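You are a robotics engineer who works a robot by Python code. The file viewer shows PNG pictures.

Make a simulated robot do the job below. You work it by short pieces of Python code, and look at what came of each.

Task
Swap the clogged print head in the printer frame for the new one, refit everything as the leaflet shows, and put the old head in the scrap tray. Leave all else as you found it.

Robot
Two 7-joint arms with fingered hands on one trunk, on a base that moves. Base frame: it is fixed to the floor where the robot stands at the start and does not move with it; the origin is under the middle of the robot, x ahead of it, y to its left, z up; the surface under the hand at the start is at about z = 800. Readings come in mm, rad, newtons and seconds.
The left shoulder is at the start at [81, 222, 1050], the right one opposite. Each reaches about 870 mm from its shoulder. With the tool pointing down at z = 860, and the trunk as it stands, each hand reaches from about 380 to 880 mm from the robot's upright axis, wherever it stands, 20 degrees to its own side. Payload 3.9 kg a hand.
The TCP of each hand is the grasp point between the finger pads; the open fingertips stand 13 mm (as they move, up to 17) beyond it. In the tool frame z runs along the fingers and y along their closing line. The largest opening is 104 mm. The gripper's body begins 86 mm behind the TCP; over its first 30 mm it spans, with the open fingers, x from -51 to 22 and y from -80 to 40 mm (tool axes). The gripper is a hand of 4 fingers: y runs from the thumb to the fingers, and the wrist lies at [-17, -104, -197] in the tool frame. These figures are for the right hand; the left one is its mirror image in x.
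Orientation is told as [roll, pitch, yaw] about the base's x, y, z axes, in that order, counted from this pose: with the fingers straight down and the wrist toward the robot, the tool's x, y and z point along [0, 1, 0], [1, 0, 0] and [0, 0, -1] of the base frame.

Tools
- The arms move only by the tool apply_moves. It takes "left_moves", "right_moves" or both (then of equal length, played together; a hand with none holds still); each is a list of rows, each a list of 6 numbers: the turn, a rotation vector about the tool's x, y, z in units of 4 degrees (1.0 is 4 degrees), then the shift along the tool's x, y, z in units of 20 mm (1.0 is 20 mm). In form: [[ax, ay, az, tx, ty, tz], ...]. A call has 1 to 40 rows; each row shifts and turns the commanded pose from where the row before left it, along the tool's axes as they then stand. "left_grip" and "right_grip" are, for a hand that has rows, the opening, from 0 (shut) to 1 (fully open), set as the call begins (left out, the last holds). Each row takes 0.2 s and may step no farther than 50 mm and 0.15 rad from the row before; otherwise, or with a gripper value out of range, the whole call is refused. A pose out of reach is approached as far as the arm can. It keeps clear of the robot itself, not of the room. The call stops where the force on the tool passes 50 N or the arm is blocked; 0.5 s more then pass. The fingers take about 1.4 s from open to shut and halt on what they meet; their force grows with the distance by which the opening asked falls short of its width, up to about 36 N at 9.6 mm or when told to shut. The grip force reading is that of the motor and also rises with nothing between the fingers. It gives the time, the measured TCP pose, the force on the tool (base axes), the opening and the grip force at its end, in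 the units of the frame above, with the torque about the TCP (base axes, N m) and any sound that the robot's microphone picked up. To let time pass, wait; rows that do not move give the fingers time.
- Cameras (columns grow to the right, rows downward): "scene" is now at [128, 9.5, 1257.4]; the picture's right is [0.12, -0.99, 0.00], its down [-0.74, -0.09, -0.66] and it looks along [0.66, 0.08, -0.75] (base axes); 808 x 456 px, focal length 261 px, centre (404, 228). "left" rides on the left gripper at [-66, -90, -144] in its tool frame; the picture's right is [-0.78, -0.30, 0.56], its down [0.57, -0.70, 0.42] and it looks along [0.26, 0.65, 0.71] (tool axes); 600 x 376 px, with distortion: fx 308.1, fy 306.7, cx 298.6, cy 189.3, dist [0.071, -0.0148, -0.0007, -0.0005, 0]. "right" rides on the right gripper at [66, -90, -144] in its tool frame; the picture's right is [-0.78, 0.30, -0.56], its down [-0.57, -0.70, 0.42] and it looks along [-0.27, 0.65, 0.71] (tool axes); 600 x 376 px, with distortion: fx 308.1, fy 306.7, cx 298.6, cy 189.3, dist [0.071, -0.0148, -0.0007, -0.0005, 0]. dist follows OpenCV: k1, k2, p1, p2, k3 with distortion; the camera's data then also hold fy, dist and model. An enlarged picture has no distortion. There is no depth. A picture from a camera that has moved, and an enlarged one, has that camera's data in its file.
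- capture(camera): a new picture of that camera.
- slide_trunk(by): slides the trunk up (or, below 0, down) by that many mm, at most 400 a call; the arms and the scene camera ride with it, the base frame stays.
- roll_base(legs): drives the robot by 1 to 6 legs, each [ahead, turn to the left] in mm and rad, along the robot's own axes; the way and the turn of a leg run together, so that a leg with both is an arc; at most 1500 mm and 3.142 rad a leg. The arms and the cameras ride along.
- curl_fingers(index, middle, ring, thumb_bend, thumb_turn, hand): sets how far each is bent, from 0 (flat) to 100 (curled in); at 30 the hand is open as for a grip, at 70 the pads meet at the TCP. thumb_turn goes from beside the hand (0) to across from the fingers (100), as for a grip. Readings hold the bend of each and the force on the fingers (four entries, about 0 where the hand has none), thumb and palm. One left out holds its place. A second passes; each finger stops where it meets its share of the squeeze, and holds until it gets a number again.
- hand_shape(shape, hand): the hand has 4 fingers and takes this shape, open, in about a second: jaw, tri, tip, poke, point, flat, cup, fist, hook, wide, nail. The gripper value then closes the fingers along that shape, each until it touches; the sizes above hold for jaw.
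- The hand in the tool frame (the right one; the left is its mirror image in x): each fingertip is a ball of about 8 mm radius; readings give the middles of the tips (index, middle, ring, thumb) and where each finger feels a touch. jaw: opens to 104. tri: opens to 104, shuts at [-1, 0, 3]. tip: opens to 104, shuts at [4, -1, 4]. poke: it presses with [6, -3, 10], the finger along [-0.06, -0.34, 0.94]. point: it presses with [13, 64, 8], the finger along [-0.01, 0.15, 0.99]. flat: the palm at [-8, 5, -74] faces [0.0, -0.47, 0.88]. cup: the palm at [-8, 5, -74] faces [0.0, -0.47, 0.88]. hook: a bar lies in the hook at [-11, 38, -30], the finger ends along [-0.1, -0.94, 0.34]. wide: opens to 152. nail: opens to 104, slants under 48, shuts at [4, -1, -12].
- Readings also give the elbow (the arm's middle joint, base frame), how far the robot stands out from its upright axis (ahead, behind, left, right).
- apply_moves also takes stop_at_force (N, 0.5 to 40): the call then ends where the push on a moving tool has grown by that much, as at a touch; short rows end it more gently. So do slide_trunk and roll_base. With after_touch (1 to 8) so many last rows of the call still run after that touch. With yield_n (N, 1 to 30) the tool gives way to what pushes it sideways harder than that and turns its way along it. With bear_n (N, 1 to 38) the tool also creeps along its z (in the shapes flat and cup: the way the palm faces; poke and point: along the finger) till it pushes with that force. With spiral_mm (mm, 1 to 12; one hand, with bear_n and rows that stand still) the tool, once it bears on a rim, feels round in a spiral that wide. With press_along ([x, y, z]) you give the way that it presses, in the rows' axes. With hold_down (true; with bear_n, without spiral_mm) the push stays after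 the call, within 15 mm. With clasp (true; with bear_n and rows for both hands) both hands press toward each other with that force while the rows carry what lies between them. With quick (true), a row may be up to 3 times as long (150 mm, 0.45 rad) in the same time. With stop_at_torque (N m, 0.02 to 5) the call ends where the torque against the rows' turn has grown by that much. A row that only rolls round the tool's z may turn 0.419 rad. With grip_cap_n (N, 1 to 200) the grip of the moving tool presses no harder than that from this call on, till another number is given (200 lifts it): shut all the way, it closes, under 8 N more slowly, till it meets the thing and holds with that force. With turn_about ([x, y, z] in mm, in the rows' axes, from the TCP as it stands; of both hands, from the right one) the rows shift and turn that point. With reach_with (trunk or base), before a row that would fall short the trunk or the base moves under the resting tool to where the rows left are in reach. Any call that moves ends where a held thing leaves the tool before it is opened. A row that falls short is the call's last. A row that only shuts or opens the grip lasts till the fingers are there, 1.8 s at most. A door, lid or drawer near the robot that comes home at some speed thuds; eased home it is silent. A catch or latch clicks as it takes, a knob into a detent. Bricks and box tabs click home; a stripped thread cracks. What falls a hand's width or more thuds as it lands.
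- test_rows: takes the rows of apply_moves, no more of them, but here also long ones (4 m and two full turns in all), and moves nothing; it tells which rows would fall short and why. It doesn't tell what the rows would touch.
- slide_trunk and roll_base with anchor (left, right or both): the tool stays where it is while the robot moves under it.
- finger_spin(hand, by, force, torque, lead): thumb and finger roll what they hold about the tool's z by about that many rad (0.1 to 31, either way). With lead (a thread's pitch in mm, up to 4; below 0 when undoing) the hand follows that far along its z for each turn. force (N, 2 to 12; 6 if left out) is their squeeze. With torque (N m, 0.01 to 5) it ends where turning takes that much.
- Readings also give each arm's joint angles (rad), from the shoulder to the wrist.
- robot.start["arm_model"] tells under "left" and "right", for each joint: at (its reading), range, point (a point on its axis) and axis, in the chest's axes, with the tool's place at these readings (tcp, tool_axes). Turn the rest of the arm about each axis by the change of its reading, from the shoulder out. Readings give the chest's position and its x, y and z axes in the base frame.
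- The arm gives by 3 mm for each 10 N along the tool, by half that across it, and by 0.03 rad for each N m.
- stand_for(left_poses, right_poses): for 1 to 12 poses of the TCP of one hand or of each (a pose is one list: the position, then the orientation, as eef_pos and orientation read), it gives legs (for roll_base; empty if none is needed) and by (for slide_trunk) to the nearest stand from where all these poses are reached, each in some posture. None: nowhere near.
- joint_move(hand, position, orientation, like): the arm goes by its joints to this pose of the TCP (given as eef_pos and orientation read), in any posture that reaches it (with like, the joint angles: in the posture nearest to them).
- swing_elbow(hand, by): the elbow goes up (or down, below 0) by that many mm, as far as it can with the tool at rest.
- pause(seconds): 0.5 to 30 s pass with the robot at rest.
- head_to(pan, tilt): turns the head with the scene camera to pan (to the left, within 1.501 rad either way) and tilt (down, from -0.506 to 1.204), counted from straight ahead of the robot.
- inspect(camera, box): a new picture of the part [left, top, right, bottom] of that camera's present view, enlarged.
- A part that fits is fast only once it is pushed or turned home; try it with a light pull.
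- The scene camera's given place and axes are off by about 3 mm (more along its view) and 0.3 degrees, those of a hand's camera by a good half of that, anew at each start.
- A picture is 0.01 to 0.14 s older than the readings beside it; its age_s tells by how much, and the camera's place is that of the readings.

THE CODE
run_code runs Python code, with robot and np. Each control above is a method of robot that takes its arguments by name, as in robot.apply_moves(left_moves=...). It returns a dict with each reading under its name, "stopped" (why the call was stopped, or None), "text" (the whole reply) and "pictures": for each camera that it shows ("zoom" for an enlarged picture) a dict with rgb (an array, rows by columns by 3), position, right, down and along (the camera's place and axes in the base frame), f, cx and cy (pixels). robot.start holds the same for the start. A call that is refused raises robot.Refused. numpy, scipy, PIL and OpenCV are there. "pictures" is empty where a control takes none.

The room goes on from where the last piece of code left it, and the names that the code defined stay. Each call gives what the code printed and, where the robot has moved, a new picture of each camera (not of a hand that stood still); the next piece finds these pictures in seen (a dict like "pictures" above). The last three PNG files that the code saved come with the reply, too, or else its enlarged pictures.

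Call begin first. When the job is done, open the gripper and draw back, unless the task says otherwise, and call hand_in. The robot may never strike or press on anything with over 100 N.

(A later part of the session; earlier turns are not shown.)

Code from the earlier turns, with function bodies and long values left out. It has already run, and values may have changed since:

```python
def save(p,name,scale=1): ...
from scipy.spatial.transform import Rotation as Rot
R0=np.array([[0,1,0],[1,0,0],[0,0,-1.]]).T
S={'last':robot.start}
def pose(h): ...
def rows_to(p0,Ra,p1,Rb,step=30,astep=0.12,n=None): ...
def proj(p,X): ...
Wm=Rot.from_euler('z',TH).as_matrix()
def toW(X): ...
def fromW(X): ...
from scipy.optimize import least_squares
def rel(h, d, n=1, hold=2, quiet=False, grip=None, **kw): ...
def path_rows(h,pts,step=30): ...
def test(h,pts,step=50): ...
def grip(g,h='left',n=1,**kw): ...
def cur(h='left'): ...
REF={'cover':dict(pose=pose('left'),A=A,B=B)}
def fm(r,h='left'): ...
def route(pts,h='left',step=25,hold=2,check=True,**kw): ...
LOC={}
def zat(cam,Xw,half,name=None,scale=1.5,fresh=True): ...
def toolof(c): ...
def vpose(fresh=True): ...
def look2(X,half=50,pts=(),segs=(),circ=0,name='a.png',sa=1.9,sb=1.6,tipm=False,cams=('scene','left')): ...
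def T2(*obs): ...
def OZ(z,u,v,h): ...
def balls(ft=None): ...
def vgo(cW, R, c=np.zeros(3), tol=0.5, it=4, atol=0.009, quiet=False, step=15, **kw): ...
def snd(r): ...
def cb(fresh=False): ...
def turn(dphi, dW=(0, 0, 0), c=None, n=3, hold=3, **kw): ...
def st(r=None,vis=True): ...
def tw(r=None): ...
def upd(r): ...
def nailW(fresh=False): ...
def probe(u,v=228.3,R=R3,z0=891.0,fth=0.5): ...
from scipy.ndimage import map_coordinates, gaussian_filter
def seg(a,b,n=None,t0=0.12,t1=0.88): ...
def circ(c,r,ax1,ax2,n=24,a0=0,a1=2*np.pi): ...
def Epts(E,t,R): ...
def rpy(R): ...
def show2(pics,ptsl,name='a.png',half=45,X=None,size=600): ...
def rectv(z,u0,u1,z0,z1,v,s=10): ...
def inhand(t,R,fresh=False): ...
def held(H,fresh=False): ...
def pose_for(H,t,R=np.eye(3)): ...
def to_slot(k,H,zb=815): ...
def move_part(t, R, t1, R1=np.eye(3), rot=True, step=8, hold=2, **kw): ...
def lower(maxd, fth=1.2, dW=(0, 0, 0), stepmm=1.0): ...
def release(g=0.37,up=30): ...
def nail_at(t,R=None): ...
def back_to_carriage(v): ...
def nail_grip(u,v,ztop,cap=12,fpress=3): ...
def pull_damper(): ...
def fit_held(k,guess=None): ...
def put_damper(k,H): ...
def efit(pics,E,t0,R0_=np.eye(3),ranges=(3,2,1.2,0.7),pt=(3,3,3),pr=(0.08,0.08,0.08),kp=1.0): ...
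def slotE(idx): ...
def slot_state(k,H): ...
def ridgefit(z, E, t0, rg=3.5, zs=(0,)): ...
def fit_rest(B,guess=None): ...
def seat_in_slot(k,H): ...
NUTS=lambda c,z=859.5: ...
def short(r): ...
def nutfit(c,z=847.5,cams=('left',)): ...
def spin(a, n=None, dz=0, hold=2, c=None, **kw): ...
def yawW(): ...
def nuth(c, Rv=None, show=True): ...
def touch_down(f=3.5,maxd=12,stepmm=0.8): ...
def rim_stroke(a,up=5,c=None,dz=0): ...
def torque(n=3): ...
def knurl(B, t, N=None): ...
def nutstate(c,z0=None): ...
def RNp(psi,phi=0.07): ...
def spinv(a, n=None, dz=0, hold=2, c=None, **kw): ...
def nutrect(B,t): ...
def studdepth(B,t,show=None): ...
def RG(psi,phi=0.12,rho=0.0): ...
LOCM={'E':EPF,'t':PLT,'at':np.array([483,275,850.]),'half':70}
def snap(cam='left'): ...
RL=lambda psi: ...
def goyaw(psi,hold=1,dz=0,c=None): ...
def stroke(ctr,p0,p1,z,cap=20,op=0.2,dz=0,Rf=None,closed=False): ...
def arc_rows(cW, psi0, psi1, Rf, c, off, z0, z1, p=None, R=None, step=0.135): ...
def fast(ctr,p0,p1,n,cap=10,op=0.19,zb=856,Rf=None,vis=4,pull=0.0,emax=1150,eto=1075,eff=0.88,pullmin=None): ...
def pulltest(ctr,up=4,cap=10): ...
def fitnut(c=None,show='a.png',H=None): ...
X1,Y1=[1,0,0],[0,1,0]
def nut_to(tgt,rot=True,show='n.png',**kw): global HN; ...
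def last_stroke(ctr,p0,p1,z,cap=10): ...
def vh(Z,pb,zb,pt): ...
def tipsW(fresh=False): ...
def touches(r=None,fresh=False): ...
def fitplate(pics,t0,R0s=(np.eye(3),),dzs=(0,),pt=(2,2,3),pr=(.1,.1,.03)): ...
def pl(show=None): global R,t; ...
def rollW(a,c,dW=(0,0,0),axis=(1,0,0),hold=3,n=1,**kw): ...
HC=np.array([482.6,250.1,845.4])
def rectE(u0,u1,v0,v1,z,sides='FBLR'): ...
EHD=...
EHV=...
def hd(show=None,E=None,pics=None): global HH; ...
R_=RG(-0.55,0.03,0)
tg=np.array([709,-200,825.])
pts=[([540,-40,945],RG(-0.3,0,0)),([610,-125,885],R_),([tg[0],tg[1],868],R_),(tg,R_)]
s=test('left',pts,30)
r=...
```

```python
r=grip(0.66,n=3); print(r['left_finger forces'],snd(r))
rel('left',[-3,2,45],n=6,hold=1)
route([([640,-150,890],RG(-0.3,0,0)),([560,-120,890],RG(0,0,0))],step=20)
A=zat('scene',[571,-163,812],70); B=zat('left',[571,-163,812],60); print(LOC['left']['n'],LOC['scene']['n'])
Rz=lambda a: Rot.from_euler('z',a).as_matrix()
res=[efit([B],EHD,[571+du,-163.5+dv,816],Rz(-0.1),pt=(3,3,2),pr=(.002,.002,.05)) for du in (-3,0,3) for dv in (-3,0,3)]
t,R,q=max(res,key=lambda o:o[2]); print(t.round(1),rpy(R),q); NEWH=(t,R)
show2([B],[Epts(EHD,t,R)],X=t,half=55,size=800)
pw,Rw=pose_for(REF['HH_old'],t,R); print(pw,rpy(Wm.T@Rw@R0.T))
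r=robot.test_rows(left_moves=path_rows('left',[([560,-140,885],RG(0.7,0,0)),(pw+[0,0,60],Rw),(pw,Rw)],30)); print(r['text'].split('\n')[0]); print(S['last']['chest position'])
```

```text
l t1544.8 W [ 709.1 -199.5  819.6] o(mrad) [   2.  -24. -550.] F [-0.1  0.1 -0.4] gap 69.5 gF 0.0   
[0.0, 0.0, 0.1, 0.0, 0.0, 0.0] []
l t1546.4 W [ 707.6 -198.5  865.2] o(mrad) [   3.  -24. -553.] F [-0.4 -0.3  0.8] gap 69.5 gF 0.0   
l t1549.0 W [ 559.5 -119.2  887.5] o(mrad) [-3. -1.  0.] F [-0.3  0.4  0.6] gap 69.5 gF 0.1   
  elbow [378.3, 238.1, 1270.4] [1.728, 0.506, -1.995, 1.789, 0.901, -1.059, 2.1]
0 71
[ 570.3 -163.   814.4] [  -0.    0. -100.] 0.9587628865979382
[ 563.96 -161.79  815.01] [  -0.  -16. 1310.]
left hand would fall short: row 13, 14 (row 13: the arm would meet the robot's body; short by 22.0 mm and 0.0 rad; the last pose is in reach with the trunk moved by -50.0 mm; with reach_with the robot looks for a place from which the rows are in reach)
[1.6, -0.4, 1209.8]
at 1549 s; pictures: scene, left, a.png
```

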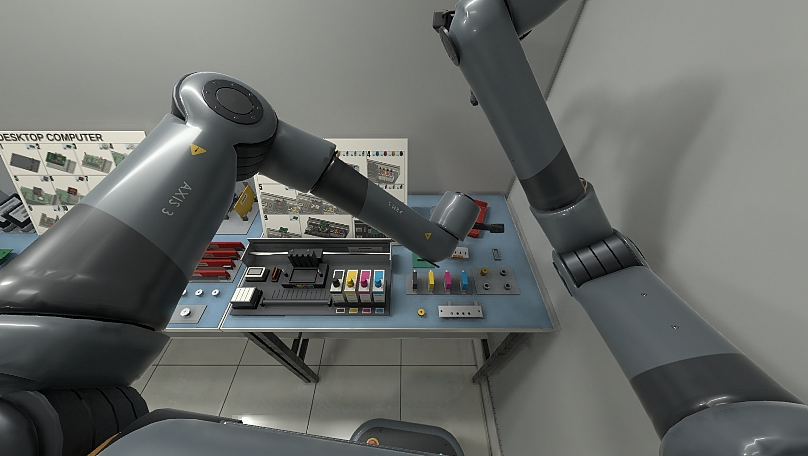

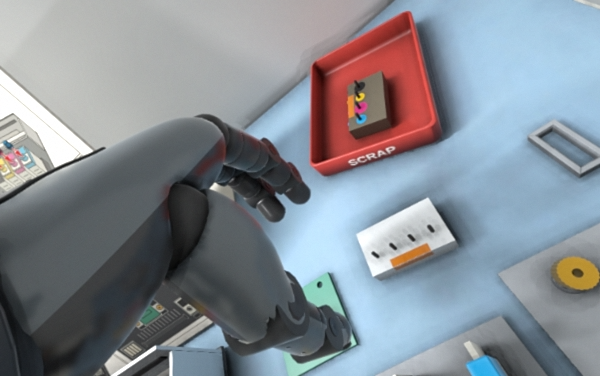

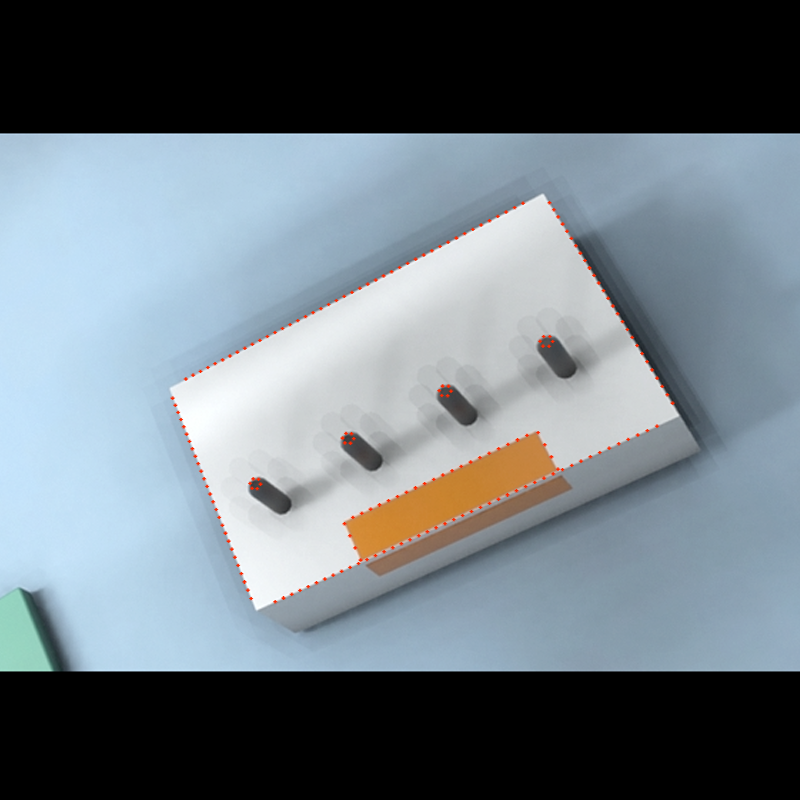

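```python
t,R=NEWH; LNEW=dict(E=np.c_[EHD[:,:3]@R.T,EHD[:,3:]@R.T],t=t.copy(),at=t.copy(),half=55); LOCM.update(LNEW)
r=grip(0.47,n=2); ft=np.array(r['left_fingertips']); print(ft)
cT=np.array([0.3,-0.5,3.6]); RT=RG(-0.1,0.02,0)
upd(robot.swing_elbow(hand='left',by=-150)); print(S['last']['left_elbow'],S['last']['left_joint angles'])
for z in (850,825,815.5):
    vgo([t[0],t[1],z],RT,c=cT,it=2,stop_at_force=3,step=10 if z>830 else 4); touches(None,True)
    if S['last']['stopped'] or np.linalg.norm(fm(S['last']))>2.5: break
else:
    r=lower(4,fth=0.8,stepmm=1.0); touches(r,True)
B=zat('left',t,55); save(B,'z.png',1.4)
```

```text
l t1550.4 W [ 559.2 -119.5  887.7] o(mrad) [-1. -1. -2.] F [-0.5 -0.3  0.3] gap 47.9 gF 0.1   
[[ -9.5  32.    3.7]
 [ 11.1  31.7   5. ]
 [ 29.7  -6.8 -54.3]
 [  0.7 -32.7   3.4]]
[359.7, 279.4, 1132.3] [1.203, 0.529, -1.468, 1.751, 0.592, -1.414, 1.735]
vgo it 2 err [-0.14  0.42 -0.77] ang [-4. -4. -3.] n -71 F [ 0.3  0.2 -0.9]
   tips [[601.9, -176.3, 851.1], [603.6, -155.8, 849.9], [566.1, -133.7, 908.7], [538.4, -159.9, 850.5]]
   touch [None, None, None, None] [0.0, 0.0, 0.0, 0.0, 0.0, 0.0] F [ 0.3 -0.1 -0.1] gap 48.3
vgo it 2 err [ 0.22 -0.45 -0.59] ang [-3. -3. -4.] n -69 F [ 0.1 -1.4  0.8]
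   tips [[601.5, -175.5, 826.0], [603.2, -154.9, 824.8], [565.6, -132.8, 883.5], [538.1, -159.1, 825.3]]
   touch [None, None, None, None] [0.0, 0.1, 0.0, 0.0, 0.0, 0.0] F [-0.1 -0.   0.1] gap 48.3
vgo it 2 err [-0.79 -4.11  0.91] ang [-5. -2. -5.] n -61 F [ 0.7 -0.7 -0.3]
   tips [[602.5, -171.7, 815.0], [604.2, -151.2, 813.8], [566.6, -129.2, 872.5], [539.1, -155.4, 814.2]]
   touch [None, None, None, None] [0.0, 0.0, 0.1, 0.0, 0.0, 0.0] F [-0.1 -0.   0.3] gap 48.3
  lowered 4.0 F [ 0.  -0.3 -0.1] []
   tips [[601.0, -175.7, 813.3], [602.7, -155.2, 812.1], [565.1, -133.1, 870.8], [537.6, -159.4, 812.5]]
   touch [None, None, None, None] [0.0, 0.0, 0.1, 0.1, 0.0, 0.0] F [ 0.  -0.3 -0.1] gap 48.3
at 1565 s; pictures: scene, left, z.png
```

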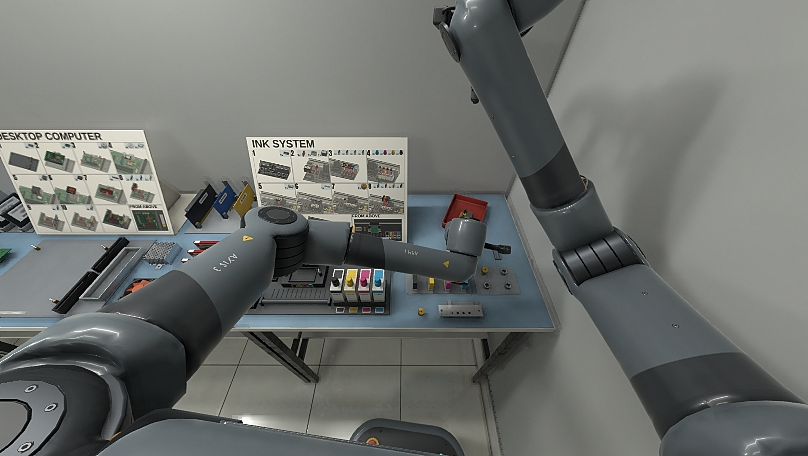

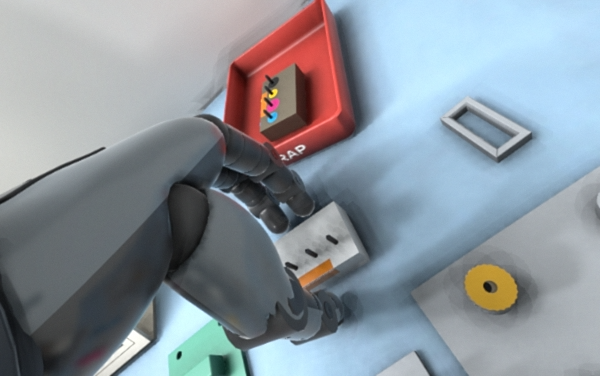

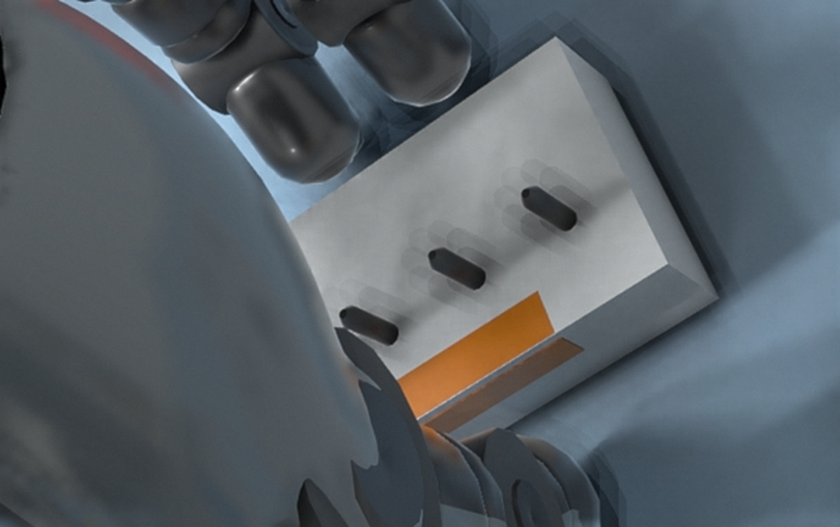

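```python
LOCM['E']=None
r=lower(4,fth=0.8,stepmm=1.0); touches(r,True); rel('left',[0,0,0.6],hold=1,quiet=True)
r=grip(0.27,n=4,grip_cap_n=10); touches(r,True)
HH=inhand(t,R); EHW=np.vstack([rectE(-18,18,-30,30,0,'R'),seg([-18,-30,0],[-18,5,0]),seg([18,-30,0],[18,10,0]),rectE(-18,-12,-14,3,0,'BR')]+[circ([-5.6,v,9.1],0.75,X1,Y1,6) for v in (-21,-7,7)])
t,R=hd(E=EHW)
r=rel('left',[0,0,6],n=3,hold=3); touches(r,True); t,R=hd('a.png',E=EHW)
```

```text
lowered 3.0 F [ 0.4 -0.2  1.9] []
   tips [[601.3, -175.7, 810.6], [603.0, -155.2, 809.4], [565.6, -133.0, 868.2], [537.9, -159.3, 810.0]]
   touch [None, None, None, [532.3, -163.7, 800.1]] [0.1, 0.0, 0.0, 0.0, 2.0, 0.0] F [ 0.4 -0.2  1.9] gap 48.3
l t1570.3 W [ 569.9 -162.8  814.3] o(mrad) [  4. -16. -95.] F [ 0.2 -0.5  1.4] gap 29.6 gF 7.5   
   tips [[591.6, -173.7, 810.5], [594.1, -154.2, 809.8], [566.9, -132.9, 878.1], [545.5, -161.0, 810.4]]
   touch [[586.2, -173.5, 810.3], [588.0, -154.1, 809.7], None, [549.9, -161.3, 809.5]] [4.3, 4.2, 0.1, 0.0, 9.6, 0.0] F [-0.1 -0.1  1.3] gap 29.6
  head [ 569.6 -162.5  814.5] [ -5. -13. -95.] q 0.84 loc 0 in-hand shift [-0.7  0.5  0.1]
l t1571.7 W [ 569.5 -162.5  819.7] o(mrad) [  5. -16. -95.] F [-0.4 -0.5 -0.5] gap 29.5 gF 5.7   
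   tips [[592.2, -173.9, 816.0], [594.7, -154.4, 815.3], [567.4, -133.0, 882.4], [544.6, -161.1, 815.1]]
   touch [[586.6, -173.9, 815.9], [588.8, -154.1, 815.9], None, [551.5, -161.7, 816.7]] [3.0, 2.3, 0.0, 0.0, 5.4, 0.0] F [ 0.2  0.2 -0.5] gap 29.5
  head [ 569.6 -162.8  819.9] [ -7. -18. -86.] q 0.81 loc 0 in-hand shift [-0.6 -0.  -0.1]
at 1572 s; pictures: scene, left, a.png
```

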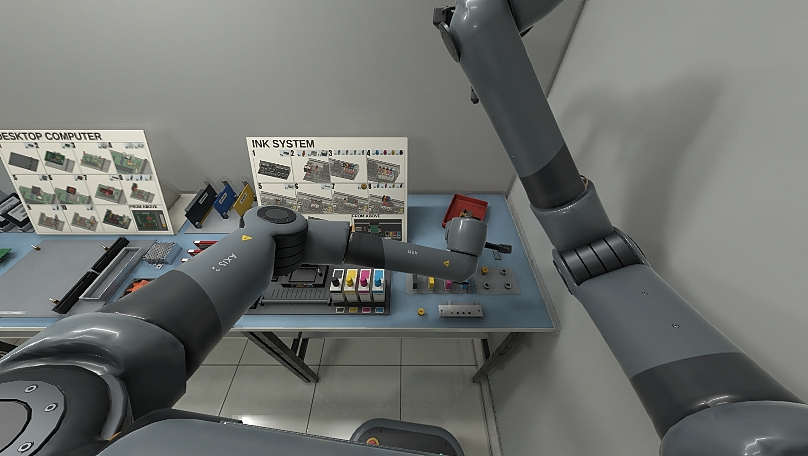

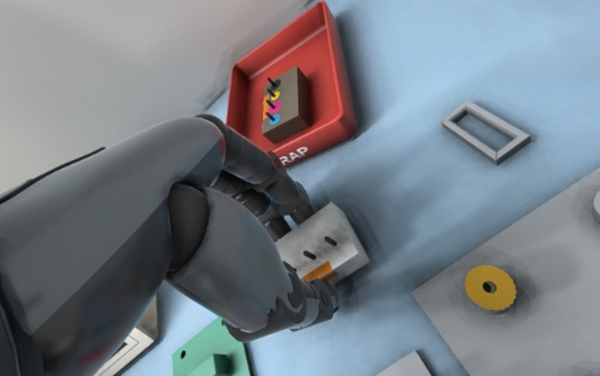

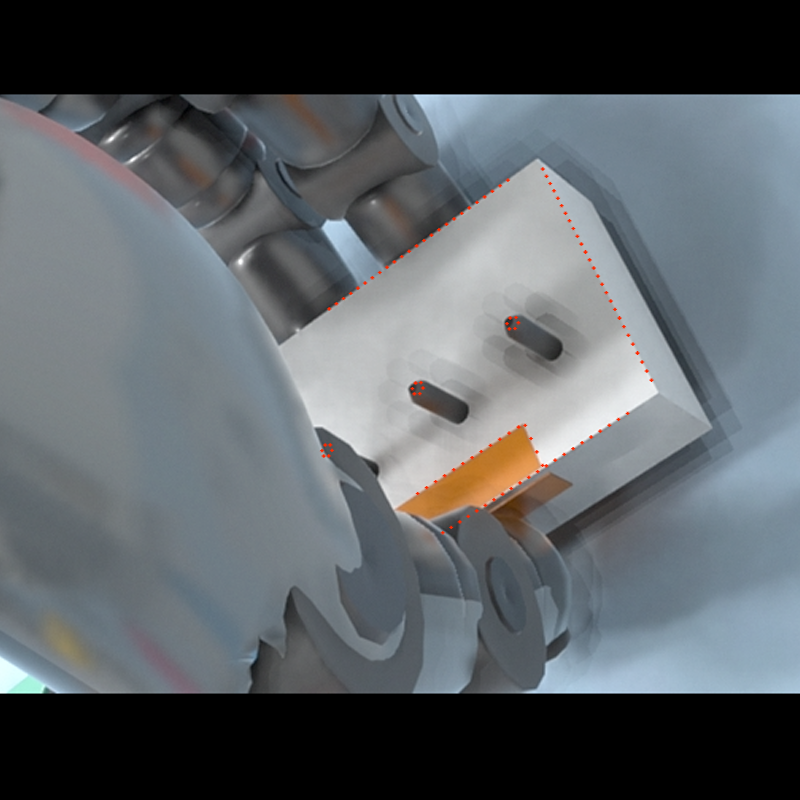

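```python
Rb=RG(-1.2,0.02,0)
r=route([([581,-163,824],RG(-0.4,0.02,0)),([582,-163,824],Rb)],step=10); print(r['left_finger forces']); t,R=hd(E=EHW)
rel('left',[0,0,-(t[2]-814.5-2.5)],n=3,hold=2,quiet=True); r=lower(6,fth=1.0,stepmm=1.0); t,R=hd(E=EHW)
r=grip(0.47,n=3); print(r['left_finger forces']); rel('left',[0,0,45],n=6,hold=1)
route([([570,-165,870],RG(0.2,0.018,0))],step=20); r=grip(0.68,n=2)
B=zat('left',t,60)
res=[efit([B],EHD,t*[1,1,0]+[du,dv,814.5],R,pt=(3,3,2),pr=(.002,.002,.05)) for du in (-3,0,3) for dv in (-3,0,3)]
t,R,q=max(res,key=lambda o:o[2]); R=Rz(Rot.from_matrix(R).as_euler('xyz')[2]); print(t.round(1),rpy(R),q,LOC['left']['n']); NEWH=(t,R)
show2([B],[Epts(EHD,t,R)],X=t,half=55,size=800)
pw,Rw=pose_for(REF['HH_old'],t,R); print(pw,rpy(Wm.T@Rw@R0.T)); print(test('left',[(pw+[0,0,40],Rw),(pw,Rw)],20))
```

```text
l t1574.4 W [ 583.9 -163.9  823. ] o(mrad) [    4.   -25. -1202.] F [-0.8  0.1  0.2] gap 30.0 gF 9.6   
  elbow [377.6, 253.7, 1193.5] [1.456, 0.485, -1.854, 1.424, 1.325, -0.318, 0.372]
[4.4, 4.6, 0.0, 0.1, 9.0, 0.1]
  head [ 583.9 -162.1  823.8] [  -10.   -10. -1204.] q 0.72 loc 0 in-hand shift [ 0.5 -0.3  0.2]
  lowered 4.0 F [ 0.5 -0.2  1.5] []
  head [ 583.  -162.4  815.4] [  -11.   -16. -1195.] q 0.85 loc 0 in-hand shift [-0.5  0.1 -0. ]
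l t1581.9 W [ 583.5 -162.4  812.1] o(mrad) [    4.   -20. -1201.] F [0.3 0.6 1. ] gap 50.7 gF 0.0   
[0.1, 0.0, 0.1, 0.0, 0.9, 0.0]
l t1583.5 W [ 582.8 -163.   857.9] o(mrad) [    4.   -23. -1201.] F [-0.1 -0.5  0.4] gap 48.7 gF 0.1   
l t1586.5 W [ 569.2 -164.6  869.1] o(mrad) [ -4. -15. 199.] F [0.  0.3 0. ] gap 48.7 gF 0.1   
  elbow [370.4, 213.5, 1142.2] [1.316, 0.302, -1.569, 1.485, 0.695, -1.45, 1.944]
l t1587.4 W [ 569.2 -165.   868.9] o(mrad) [ -3. -16. 203.] F [ 0.6 -0.4  0.2] gap 70.4 gF 0.0   
[ 583.7 -162.2  817.1] [    0.     0. -1190.] 0.9175257731958762 0
[ 581.83 -155.96  817.71] [ -0. -16. 220.]
every row is in reach
at 1587 s; pictures: scene, left, a.png
```

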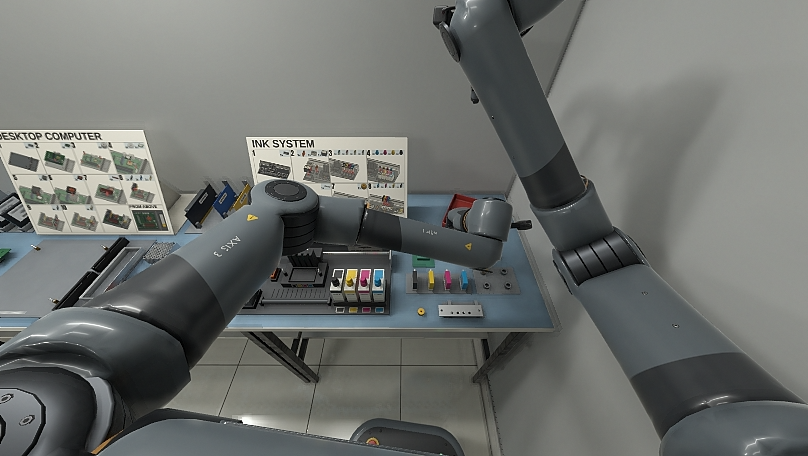

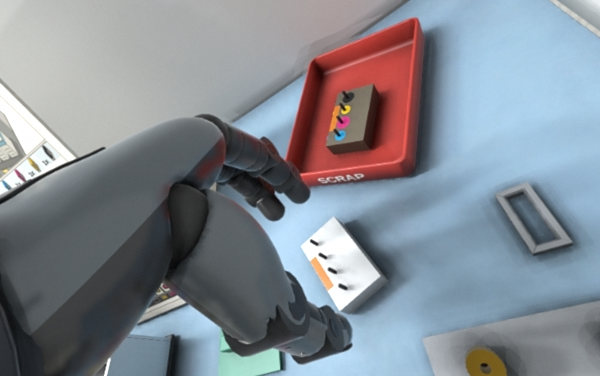

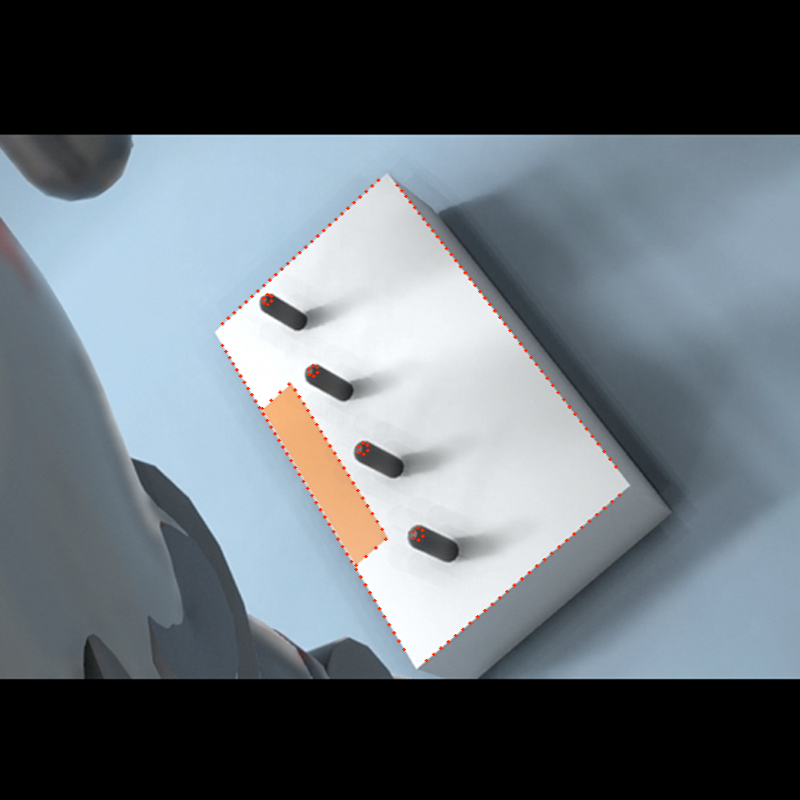

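```python
def headfit(t0,R0h,E,show=None):
    B=zat('left',t0,58)
    res=[efit([B],E,np.array(t0)+d,R0h,pt=(2,2,2),pr=(.002,.002,.03),ranges=(2.5,1.5,1.0,0.6)) for d in ([0,0,0],[2,0,0],[-2,0,0],[0,2,0],[0,-2,0])]
    t,R,q=max(res,key=lambda o:o[2]); print('  head',t.round(1),rpy(R),'q %.2f'%q)
    if show: show2([B],[Epts(E,t,R)],X=t,half=50,size=800,name=show)
    return t,R,q
t,R=NEWH; EHN=np.vstack([EHV,seg([18,-30,0],[18,30,0])])
for dz in (30,12,0.3):
    for it in range(2):
        pw,Rw=pose_for(REF['HH_old'],t+R@[1.2,0,0]+[0,0,dz],R); p,Rt=vpose(False)
        r=upd(robot.apply_moves(left_moves=rows_to(p,Rt,fromW(pw),Rw,5,0.05)+[[0]*6]*2,stop_at_force=3))
        t,R,q=headfit(t,R,EHN); R=Rz(Rot.from_matrix(R).as_euler('xyz')[2])
        if r['stopped']: break
    print(dz,'tips in head frame',((tipsW()-t)@R).round(1).tolist(),r['left_finger forces'],r['stopped'])
    if r['stopped']: break
headfit(t,R,EHN,'a.png');
```

```text
head [ 582.5 -162.4  816. ] [   -0.    -0. -1189.] q 0.86
  head [ 583.2 -162.5  816. ] [   -0.    -0. -1191.] q 0.85
30 tips in head frame [[12.0, 40.4, 27.0], [-9.1, 45.6, 26.9], [-36.2, -2.0, 84.0], [-12.3, -43.8, 26.9]] [0.1, 0.0, 0.0, 0.0, 0.0, 0.1] None
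  head [ 582.8 -161.2  815.5] [    0.    -0. -1188.] q 0.86
  head [ 582.8 -162.   815.5] [    0.    -0. -1189.] q 0.86
12 tips in head frame [[11.1, 40.4, 8.8], [-9.9, 45.6, 9.0], [-36.4, -2.2, 66.3], [-13.0, -43.8, 8.8]] [0.0, 0.1, 0.0, 0.1, 0.1, 0.0] None
  head [ 584.  -161.6  816.1] [   -0.    -0. -1186.] q 0.73
  head [ 582.5 -162.7  815.7] [    0.    -0. -1189.] q 0.77
0.3 tips in head frame [[11.6, 41.1, -1.7], [-9.4, 46.4, -1.8], [-36.4, -1.2, 55.4], [-12.6, -43.1, -1.6]] [0.0, 0.0, 0.0, 0.0, 0.0, 0.1] None
  head [ 582.4 -162.8  815.8] [    0.    -0. -1190.] q 0.78
at 1594 s; pictures: scene, left, a.png
```

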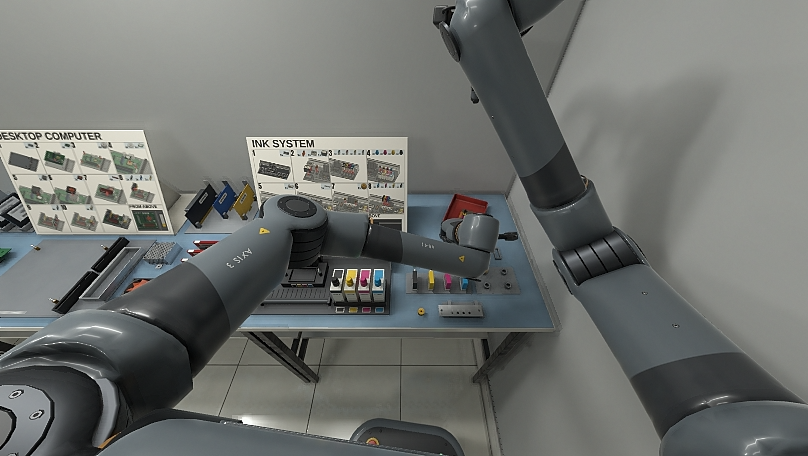

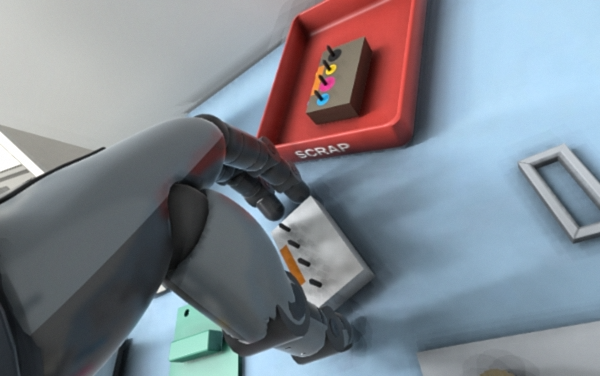

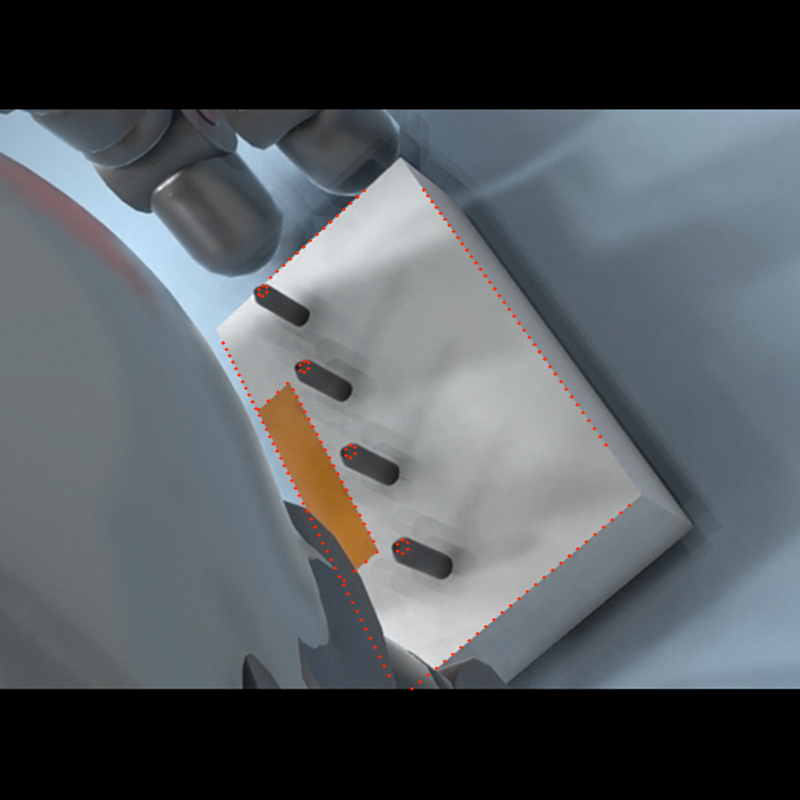

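```python
rel('left',fromW([0,0,0])+R@[0,-1.0,-1.2],hold=2,quiet=True)
r=grip(0.62,n=2,grip_cap_n=10); r=grip(0.50,n=4,grip_cap_n=10); t,R,q=headfit(t,R,EHN); print('tips in head frame',((tipsW()-t)@R).round(1).tolist(),r['left_finger forces'],fm(r).round(1))
HH=inhand(t,R)
r=rel('left',[0,0,10],n=4,hold=3); t,R=hd('a.png',E=EHN); print('tips in head frame',((tipsW()-t)@R).round(1).tolist(),r['left_finger forces'],fm(r).round(1))
pw,Rw=pose_for(HH,HC); print(pw,rpy(Wm.T@Rw@R0.T))
```

```text
l t1595.8 W [ 580.4 -157.4  817.2] o(mrad) [ -1. -12. 222.] F [ 0.3 -0.4  0.2] gap 64.9 gF 0.0   
l t1597.3 W [ 580.3 -157.4  817.2] o(mrad) [ -1. -12. 222.] F [0.7 0.6 0.5] gap 56.0 gF 10.1   
  head [ 582.1 -160.8  815.5] [   -0.     0. -1213.] q 0.72
tips in head frame [[9.4, 36.0, -2.5], [-11.4, 36.6, -3.4], [-37.2, -3.6, 62.1], [-9.8, -35.6, -3.8]] [5.5, 4.2, 0.0, 0.1, 9.5, 0.1] [ 0.2  0.1 -0.2]
l t1598.8 W [ 581.5 -155.1  825. ] o(mrad) [ -1. -12. 222.] F [ 0.1 -0.8 -1.6] gap 56.0 gF 10.2   
  head [ 582.4 -163.2  824.5] [   -3.     2. -1218.] q 0.67 loc 0 in-hand shift [-0.1 -0.1  0.1]
tips in head frame [[9.2, 36.2, -2.5], [-11.5, 36.6, -3.4], [-36.0, -1.2, 63.8], [-11.8, -35.7, -3.3]] [5.5, 4.1, 0.0, 0.1, 9.6, 0.0] [ 0.1 -0.4 -0.4]
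[477.06 250.77 845.41] [  -6.  -18. 1438.]
at 1599 s; pictures: scene, left, a.png
```

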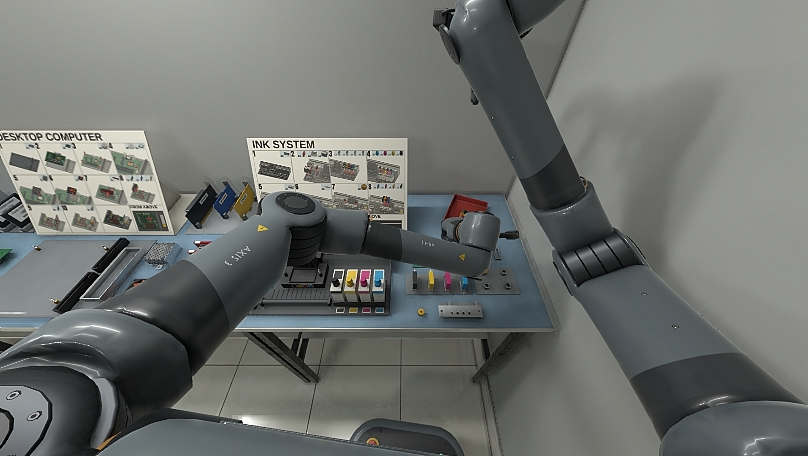

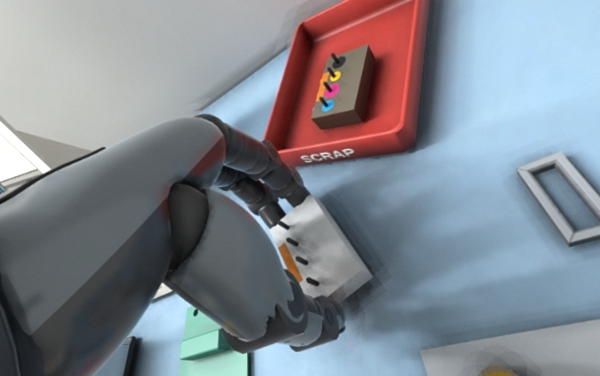

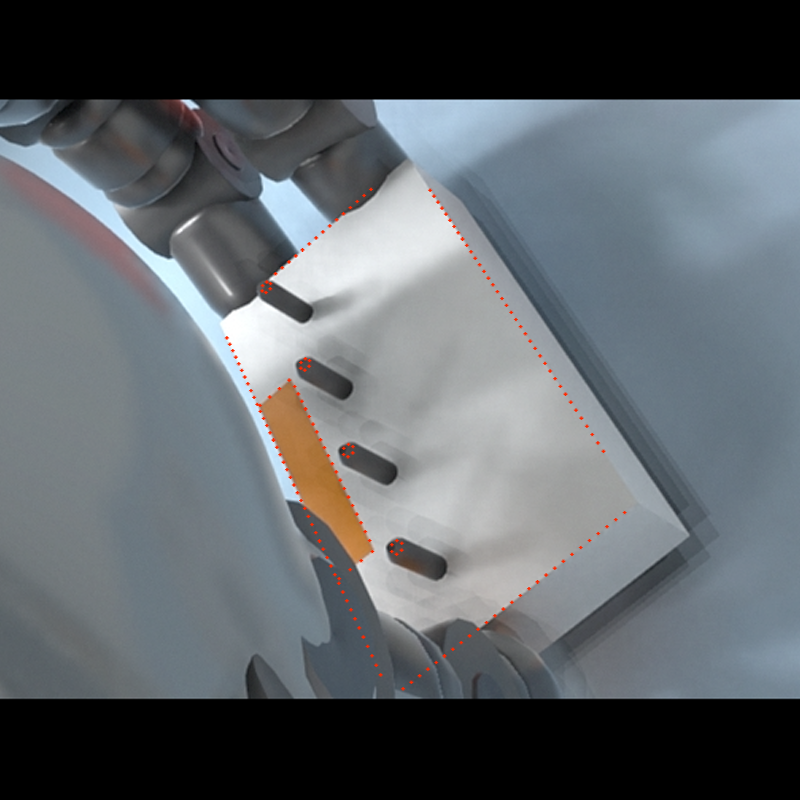

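```python
Rc=pose('left')[1]
r=route([(cur()+[0,0,60],Rc),([545,-70,915],Rc),([510,20,955],Rc)],step=15)
r=upd(robot.slide_trunk(by=1292-S['last']['chest position'][2],anchor='left')); print(r['stopped'],toW(r['right_elbow']).round(),r['chest position'],r['left_elbow'],r['left_finger forces'])
pw,Rw=pose_for(HH,HC+[-8,0,85])
r=route([([475,170,950],RG(0.7,0,0)),([pw[0],pw[1],945],Rw),(pw,Rw)],step=15); print(r['left_finger forces'],toW(r['right_elbow']).round())
t,R=hd(E=EHN)
B=zat('left',[495,245,845],80); save(B,'z.png',2); B['scale']=2; print(LOC['left']['n'])
```

```text
l t1603.0 W [508.5  18.3 956.5] o(mrad) [ -1. -12. 222.] F [ 0.6 -0.7  0.3] gap 56.1 gF 10.3   
  elbow [318.0, 397.5, 1198.4] [1.255, 1.007, -1.473, 2.304, 0.703, -1.597, 1.979]
None [ 329. -277. 1197.] [0.8, -0.3, 1291.1] [319.6, 386.3, 1244.6] [5.6, 3.8, 0.1, 0.0, 9.3, 0.0]
l t1609.3 W [469.4 251.6 931.6] o(mrad) [  -6.  -25. 1439.] F [ 0.   0.3 -0.1] gap 55.7 gF 10.5   
  elbow [236.4, 464.8, 1260.8] [0.906, 1.272, -1.464, 2.234, 0.881, -1.803, 2.833]
[5.5, 3.7, 0.0, 0.0, 9.2, 0.0] [ 328. -277. 1197.]
  head [475.3 250.2 931.3] [6. 3. 2.] q 0.73 loc 34 in-hand shift [ 0.4 -0.2  0.1]
36
at 1609 s; pictures: scene, right, left, z.png
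```

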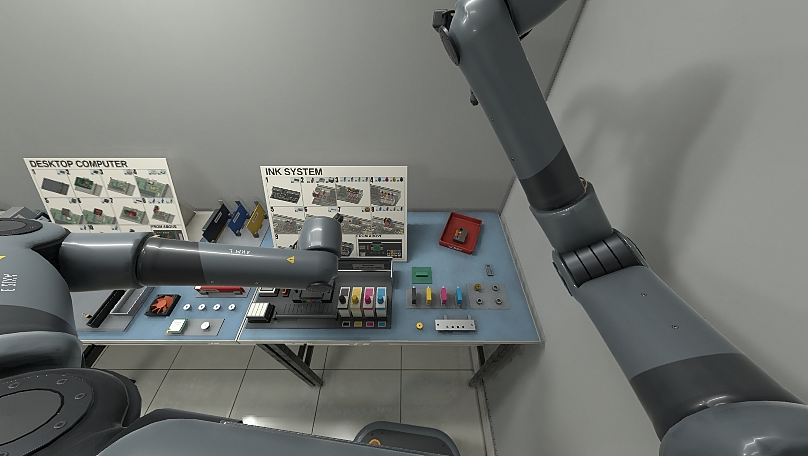

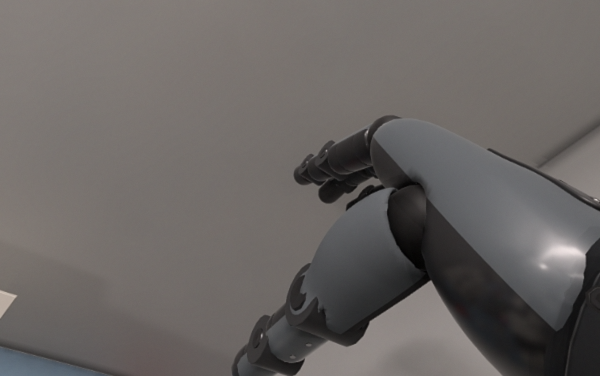

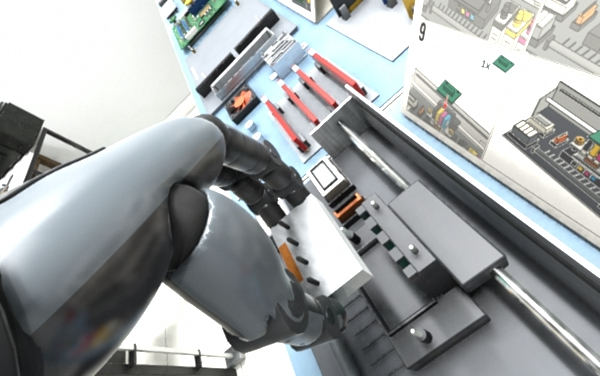

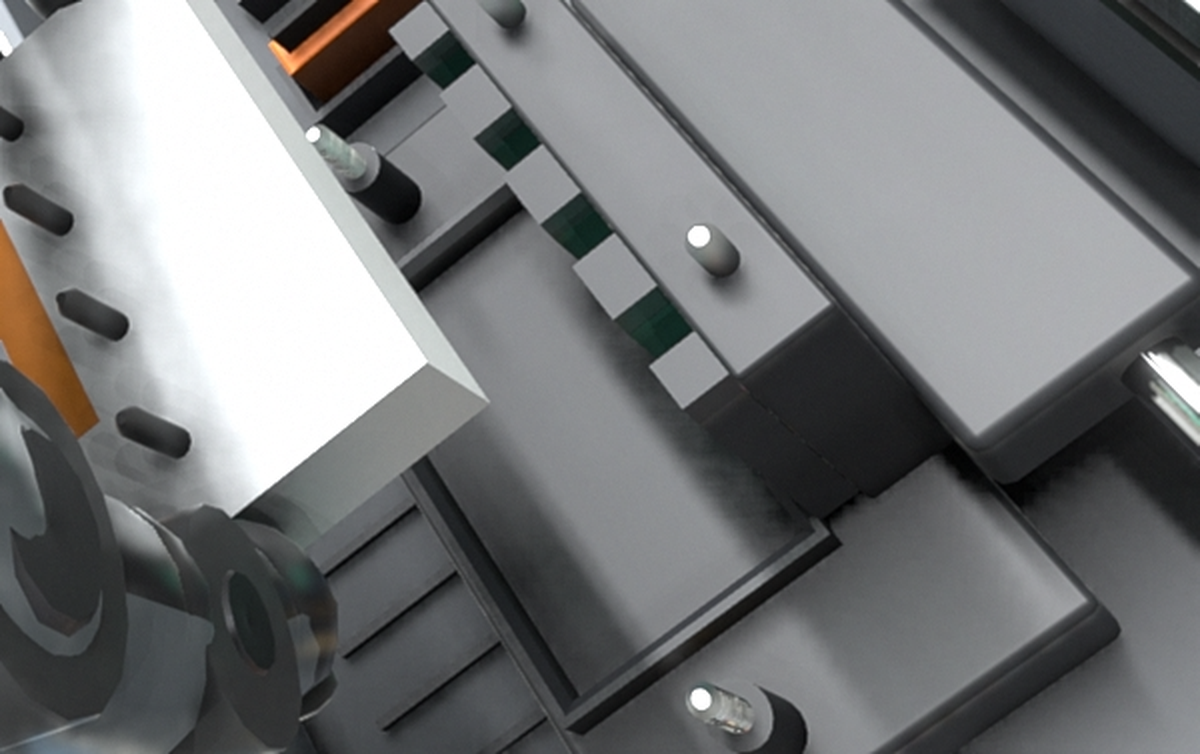

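```python
LM=np.array([[517,229.7,895.5],[517,269.6,895.5],[483.0,204.85,858.5],[482.9,295.05,858.5]])
def ptloc(B,L=LM,d0=np.zeros(3),rg=2.6,quiet=False):
    g=np.asarray(B['rgb'],float).min(2); obs=[]
    for X in L:
        uv=proj(B,fromW(X+d0))[0]; ppm=B['f']/((fromW(X)-B['position'])@B['along']); w=int(rg*ppm+ppm)
        x,y=int(round(uv[0])),int(round(uv[1]))
        if x-w<0 or y-w<0 or x+w>=g.shape[1] or y+w>=g.shape[0]: continue
        P=g[y-w:y+w+1,x-w:x+w+1]; s=gaussian_filter(P,0.55*ppm)-gaussian_filter(P,1.5*ppm); j,i=np.unravel_index(s.argmax(),s.shape)
        if s.max()<18: continue
        yy,xx=np.mgrid[:P.shape[0],:P.shape[1]]; pk=gaussian_filter(P,0.3*ppm)[j,i]; m=((xx-i)**2+(yy-j)**2<(1.3*ppm)**2)*np.clip(P-0.85*pk,0,None)
        obs.append((X,np.array([x-w+(m*xx).sum()/m.sum(),y-w+(m*yy).sum()/m.sum()]),ppm))
    if len(obs)<2: print('  landmarks',len(obs)); return None
    f=lambda d: np.r_[np.concatenate([(proj(B,fromW(X+d))[0]-uv)/ppm for X,uv,ppm in obs]),0.05*(d-d0)]
    s=least_squares(f,d0,loss='soft_l1',f_scale=0.3)
    if not quiet: print('  landmarks',len(obs),'offset',s.x.round(2),'res',np.abs(s.fun[:-3]).reshape(-1,2).max(1).round(2))
    return s.x
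def head_rel(show=None):
    t,R=hd(E=EHN); B=zat('left',[497,240,868],75,fresh=False); d=ptloc(B)
    if show: show2([B],[np.vstack([Epts(EHN,t,R),LM+d])],X=[497,240,868],half=75,size=1000,name=show)
    print('   head in carriage frame',(t-d).round(2),rpy(R)); return t,R,d
t,R,d=head_rel()
for tgt in (HC+[-3,0,45],HC+[-1,0,22],HC+[0,0,10]):
    r=move_part(t,R,tgt+d,step=5,stop_at_force=3); print(r['stopped'],r['left_finger forces'],fm(r).round(1),r['left_joint angles']); t,R,d=head_rel('a.png')
    if r['stopped']: break
```

```text
head [475.2 250.  931.5] [5. 6. 2.] q 0.76 loc 42 in-hand shift [-0. -0.  0.]
  landmarks 4 offset [ 0.23 -0.3   0.85] res [0.18 0.21 0.1  0.37]
   head in carriage frame [474.96 250.34 930.68] [5. 6. 2.]
None [5.4, 3.8, 0.1, 0.0, 9.2, 0.0] [-0.3  0.  -0.9] [0.857, 1.203, -1.501, 2.136, 0.803, -1.74, 2.841]
  head [479.4 249.  891.4] [-3. -3.  2.] q 0.74 loc 21 in-hand shift [-0.   0.  -0.1]
  landmarks 3 offset [ 0.61 -0.35  1.05] res [0.12 0.07 0.22]
   head in carriage frame [478.77 249.3  890.3 ] [-3. -3.  2.]
None [5.4, 3.9, 0.0, 0.1, 9.2, 0.0] [ 0.1 -0.  -0.1] [0.857, 1.164, -1.545, 2.073, 0.78, -1.696, 2.85]
  head [483.3 250.1 868.8] [-3. -4. -3.] q 0.74 loc 0 in-hand shift [-0.1  0.  -0. ]
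  landmarks 4 offset [ 1.08 -0.88  2.07] res [0.16 0.24 0.17 3.07]
   head in carriage frame [482.21 251.   866.72] [-3. -4. -3.]
None [5.5, 3.8, 0.0, 0.0, 9.2, 0.0] [ 0.1  0.7 -0.3] [0.845, 1.138, -1.55, 2.039, 0.775, -1.684, 2.843]
  head [481.7 249.7 857.6] [-1. 17. 20.] q 0.41 loc 0 in-hand shift [-0.8 -0.2  0.2]
  landmarks 3 offset [-1.78  3.34 -5.65] res [2.8  0.21 1.66]
   head in carriage frame [483.46 246.33 863.28] [-1. 17. 20.]
at 1615 s; pictures: scene, left, a.png
```

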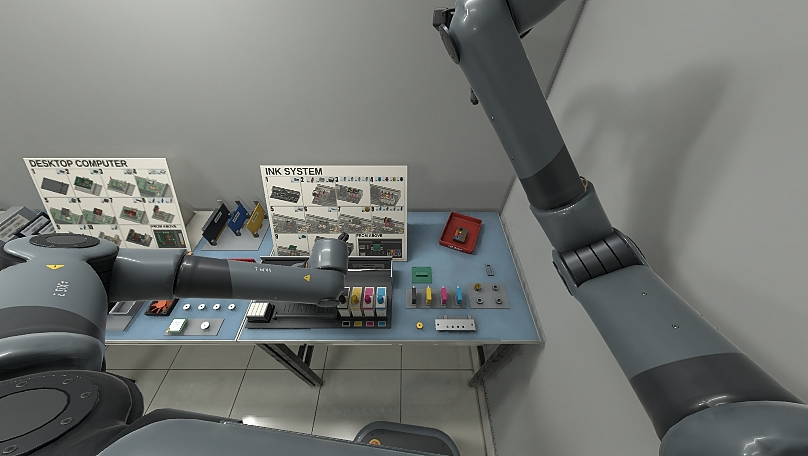

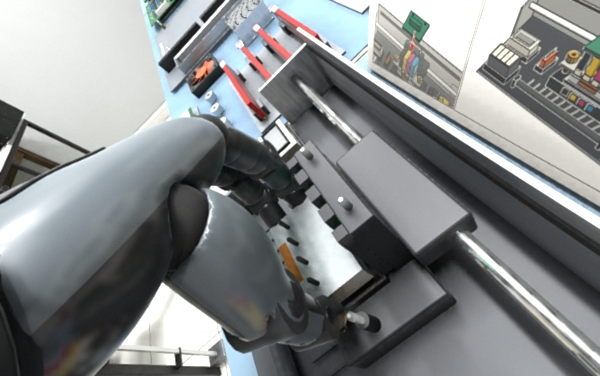

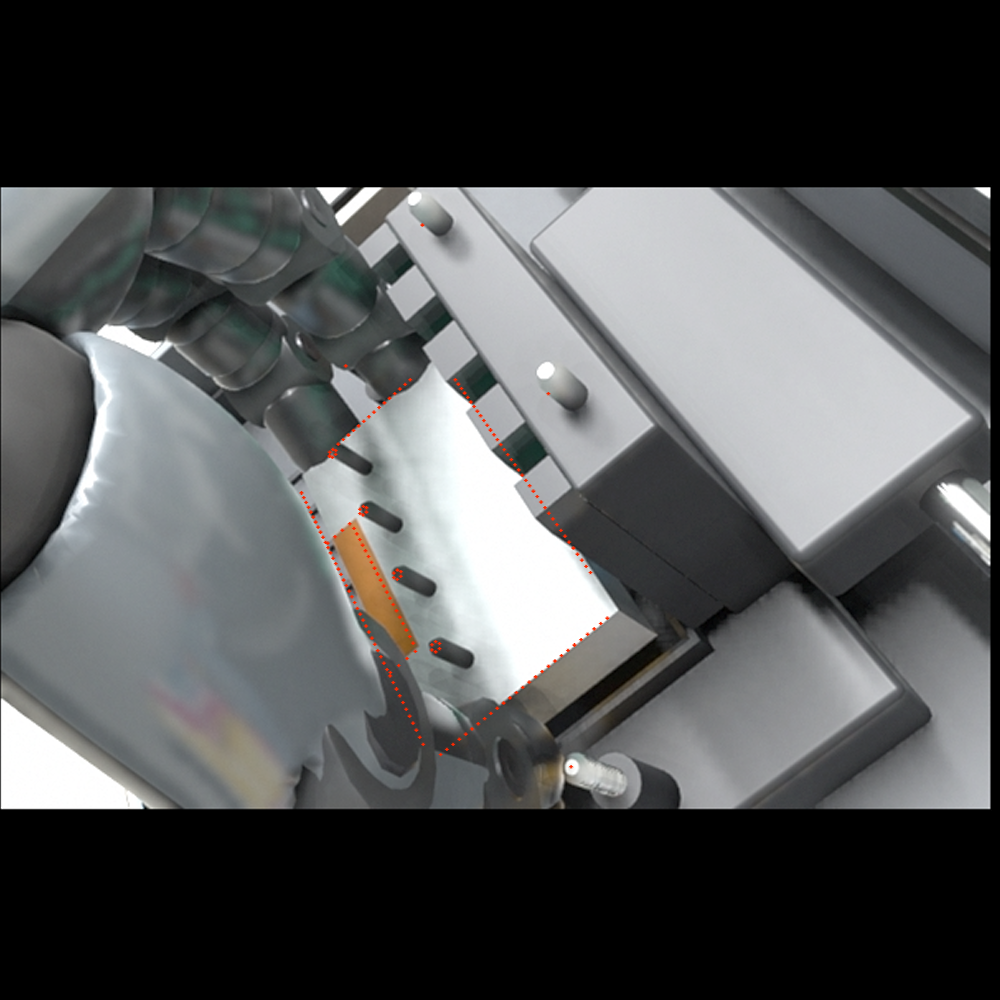

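```python
def head_rel(show=None,multi=False):
    global HH
    if multi:
        t0,R0h=held(HH,True); B=zat('left',t0,60,fresh=False)
        t,R,q=max([efit([B],EHV,t0+dd,Rz(a),pt=(1.5,1.5,1.5),pr=(.01,.01,.03),ranges=(2,1.5,1.0,0.6)) for dd in ([0,0,0],[1,0,0],[1,0,-1]) for a in (0,-0.01)],key=lambda o:o[2]); HH=inhand(t,R)
    t,R=hd(E=EHV); B=zat('left',[503,240,872],85,fresh=False); d=ptloc(B,LM[:3],d0=np.array([1,-0.8,1.5]))
    if show: show2([B],[np.vstack([Epts(EHV,t,R),LM[:3]+d])],X=[497,240,868],half=75,size=1000,name=show)
    print('   head in carriage frame',(t-d).round(2),rpy(R)); return t,R,d
t,R,d=head_rel('a.png',True)
```

```text
head [482.5 249.8 857.5] [-4.  1. -3.] q 0.67 loc 0 in-hand shift [-0.  0. -0.]
  landmarks 3 offset [0.64 0.51 1.85] res [0.07 0.07 0.13]
   head in carriage frame [481.9  249.27 855.68] [-4.  1. -3.]
at 1615 s; pictures: a.png
```

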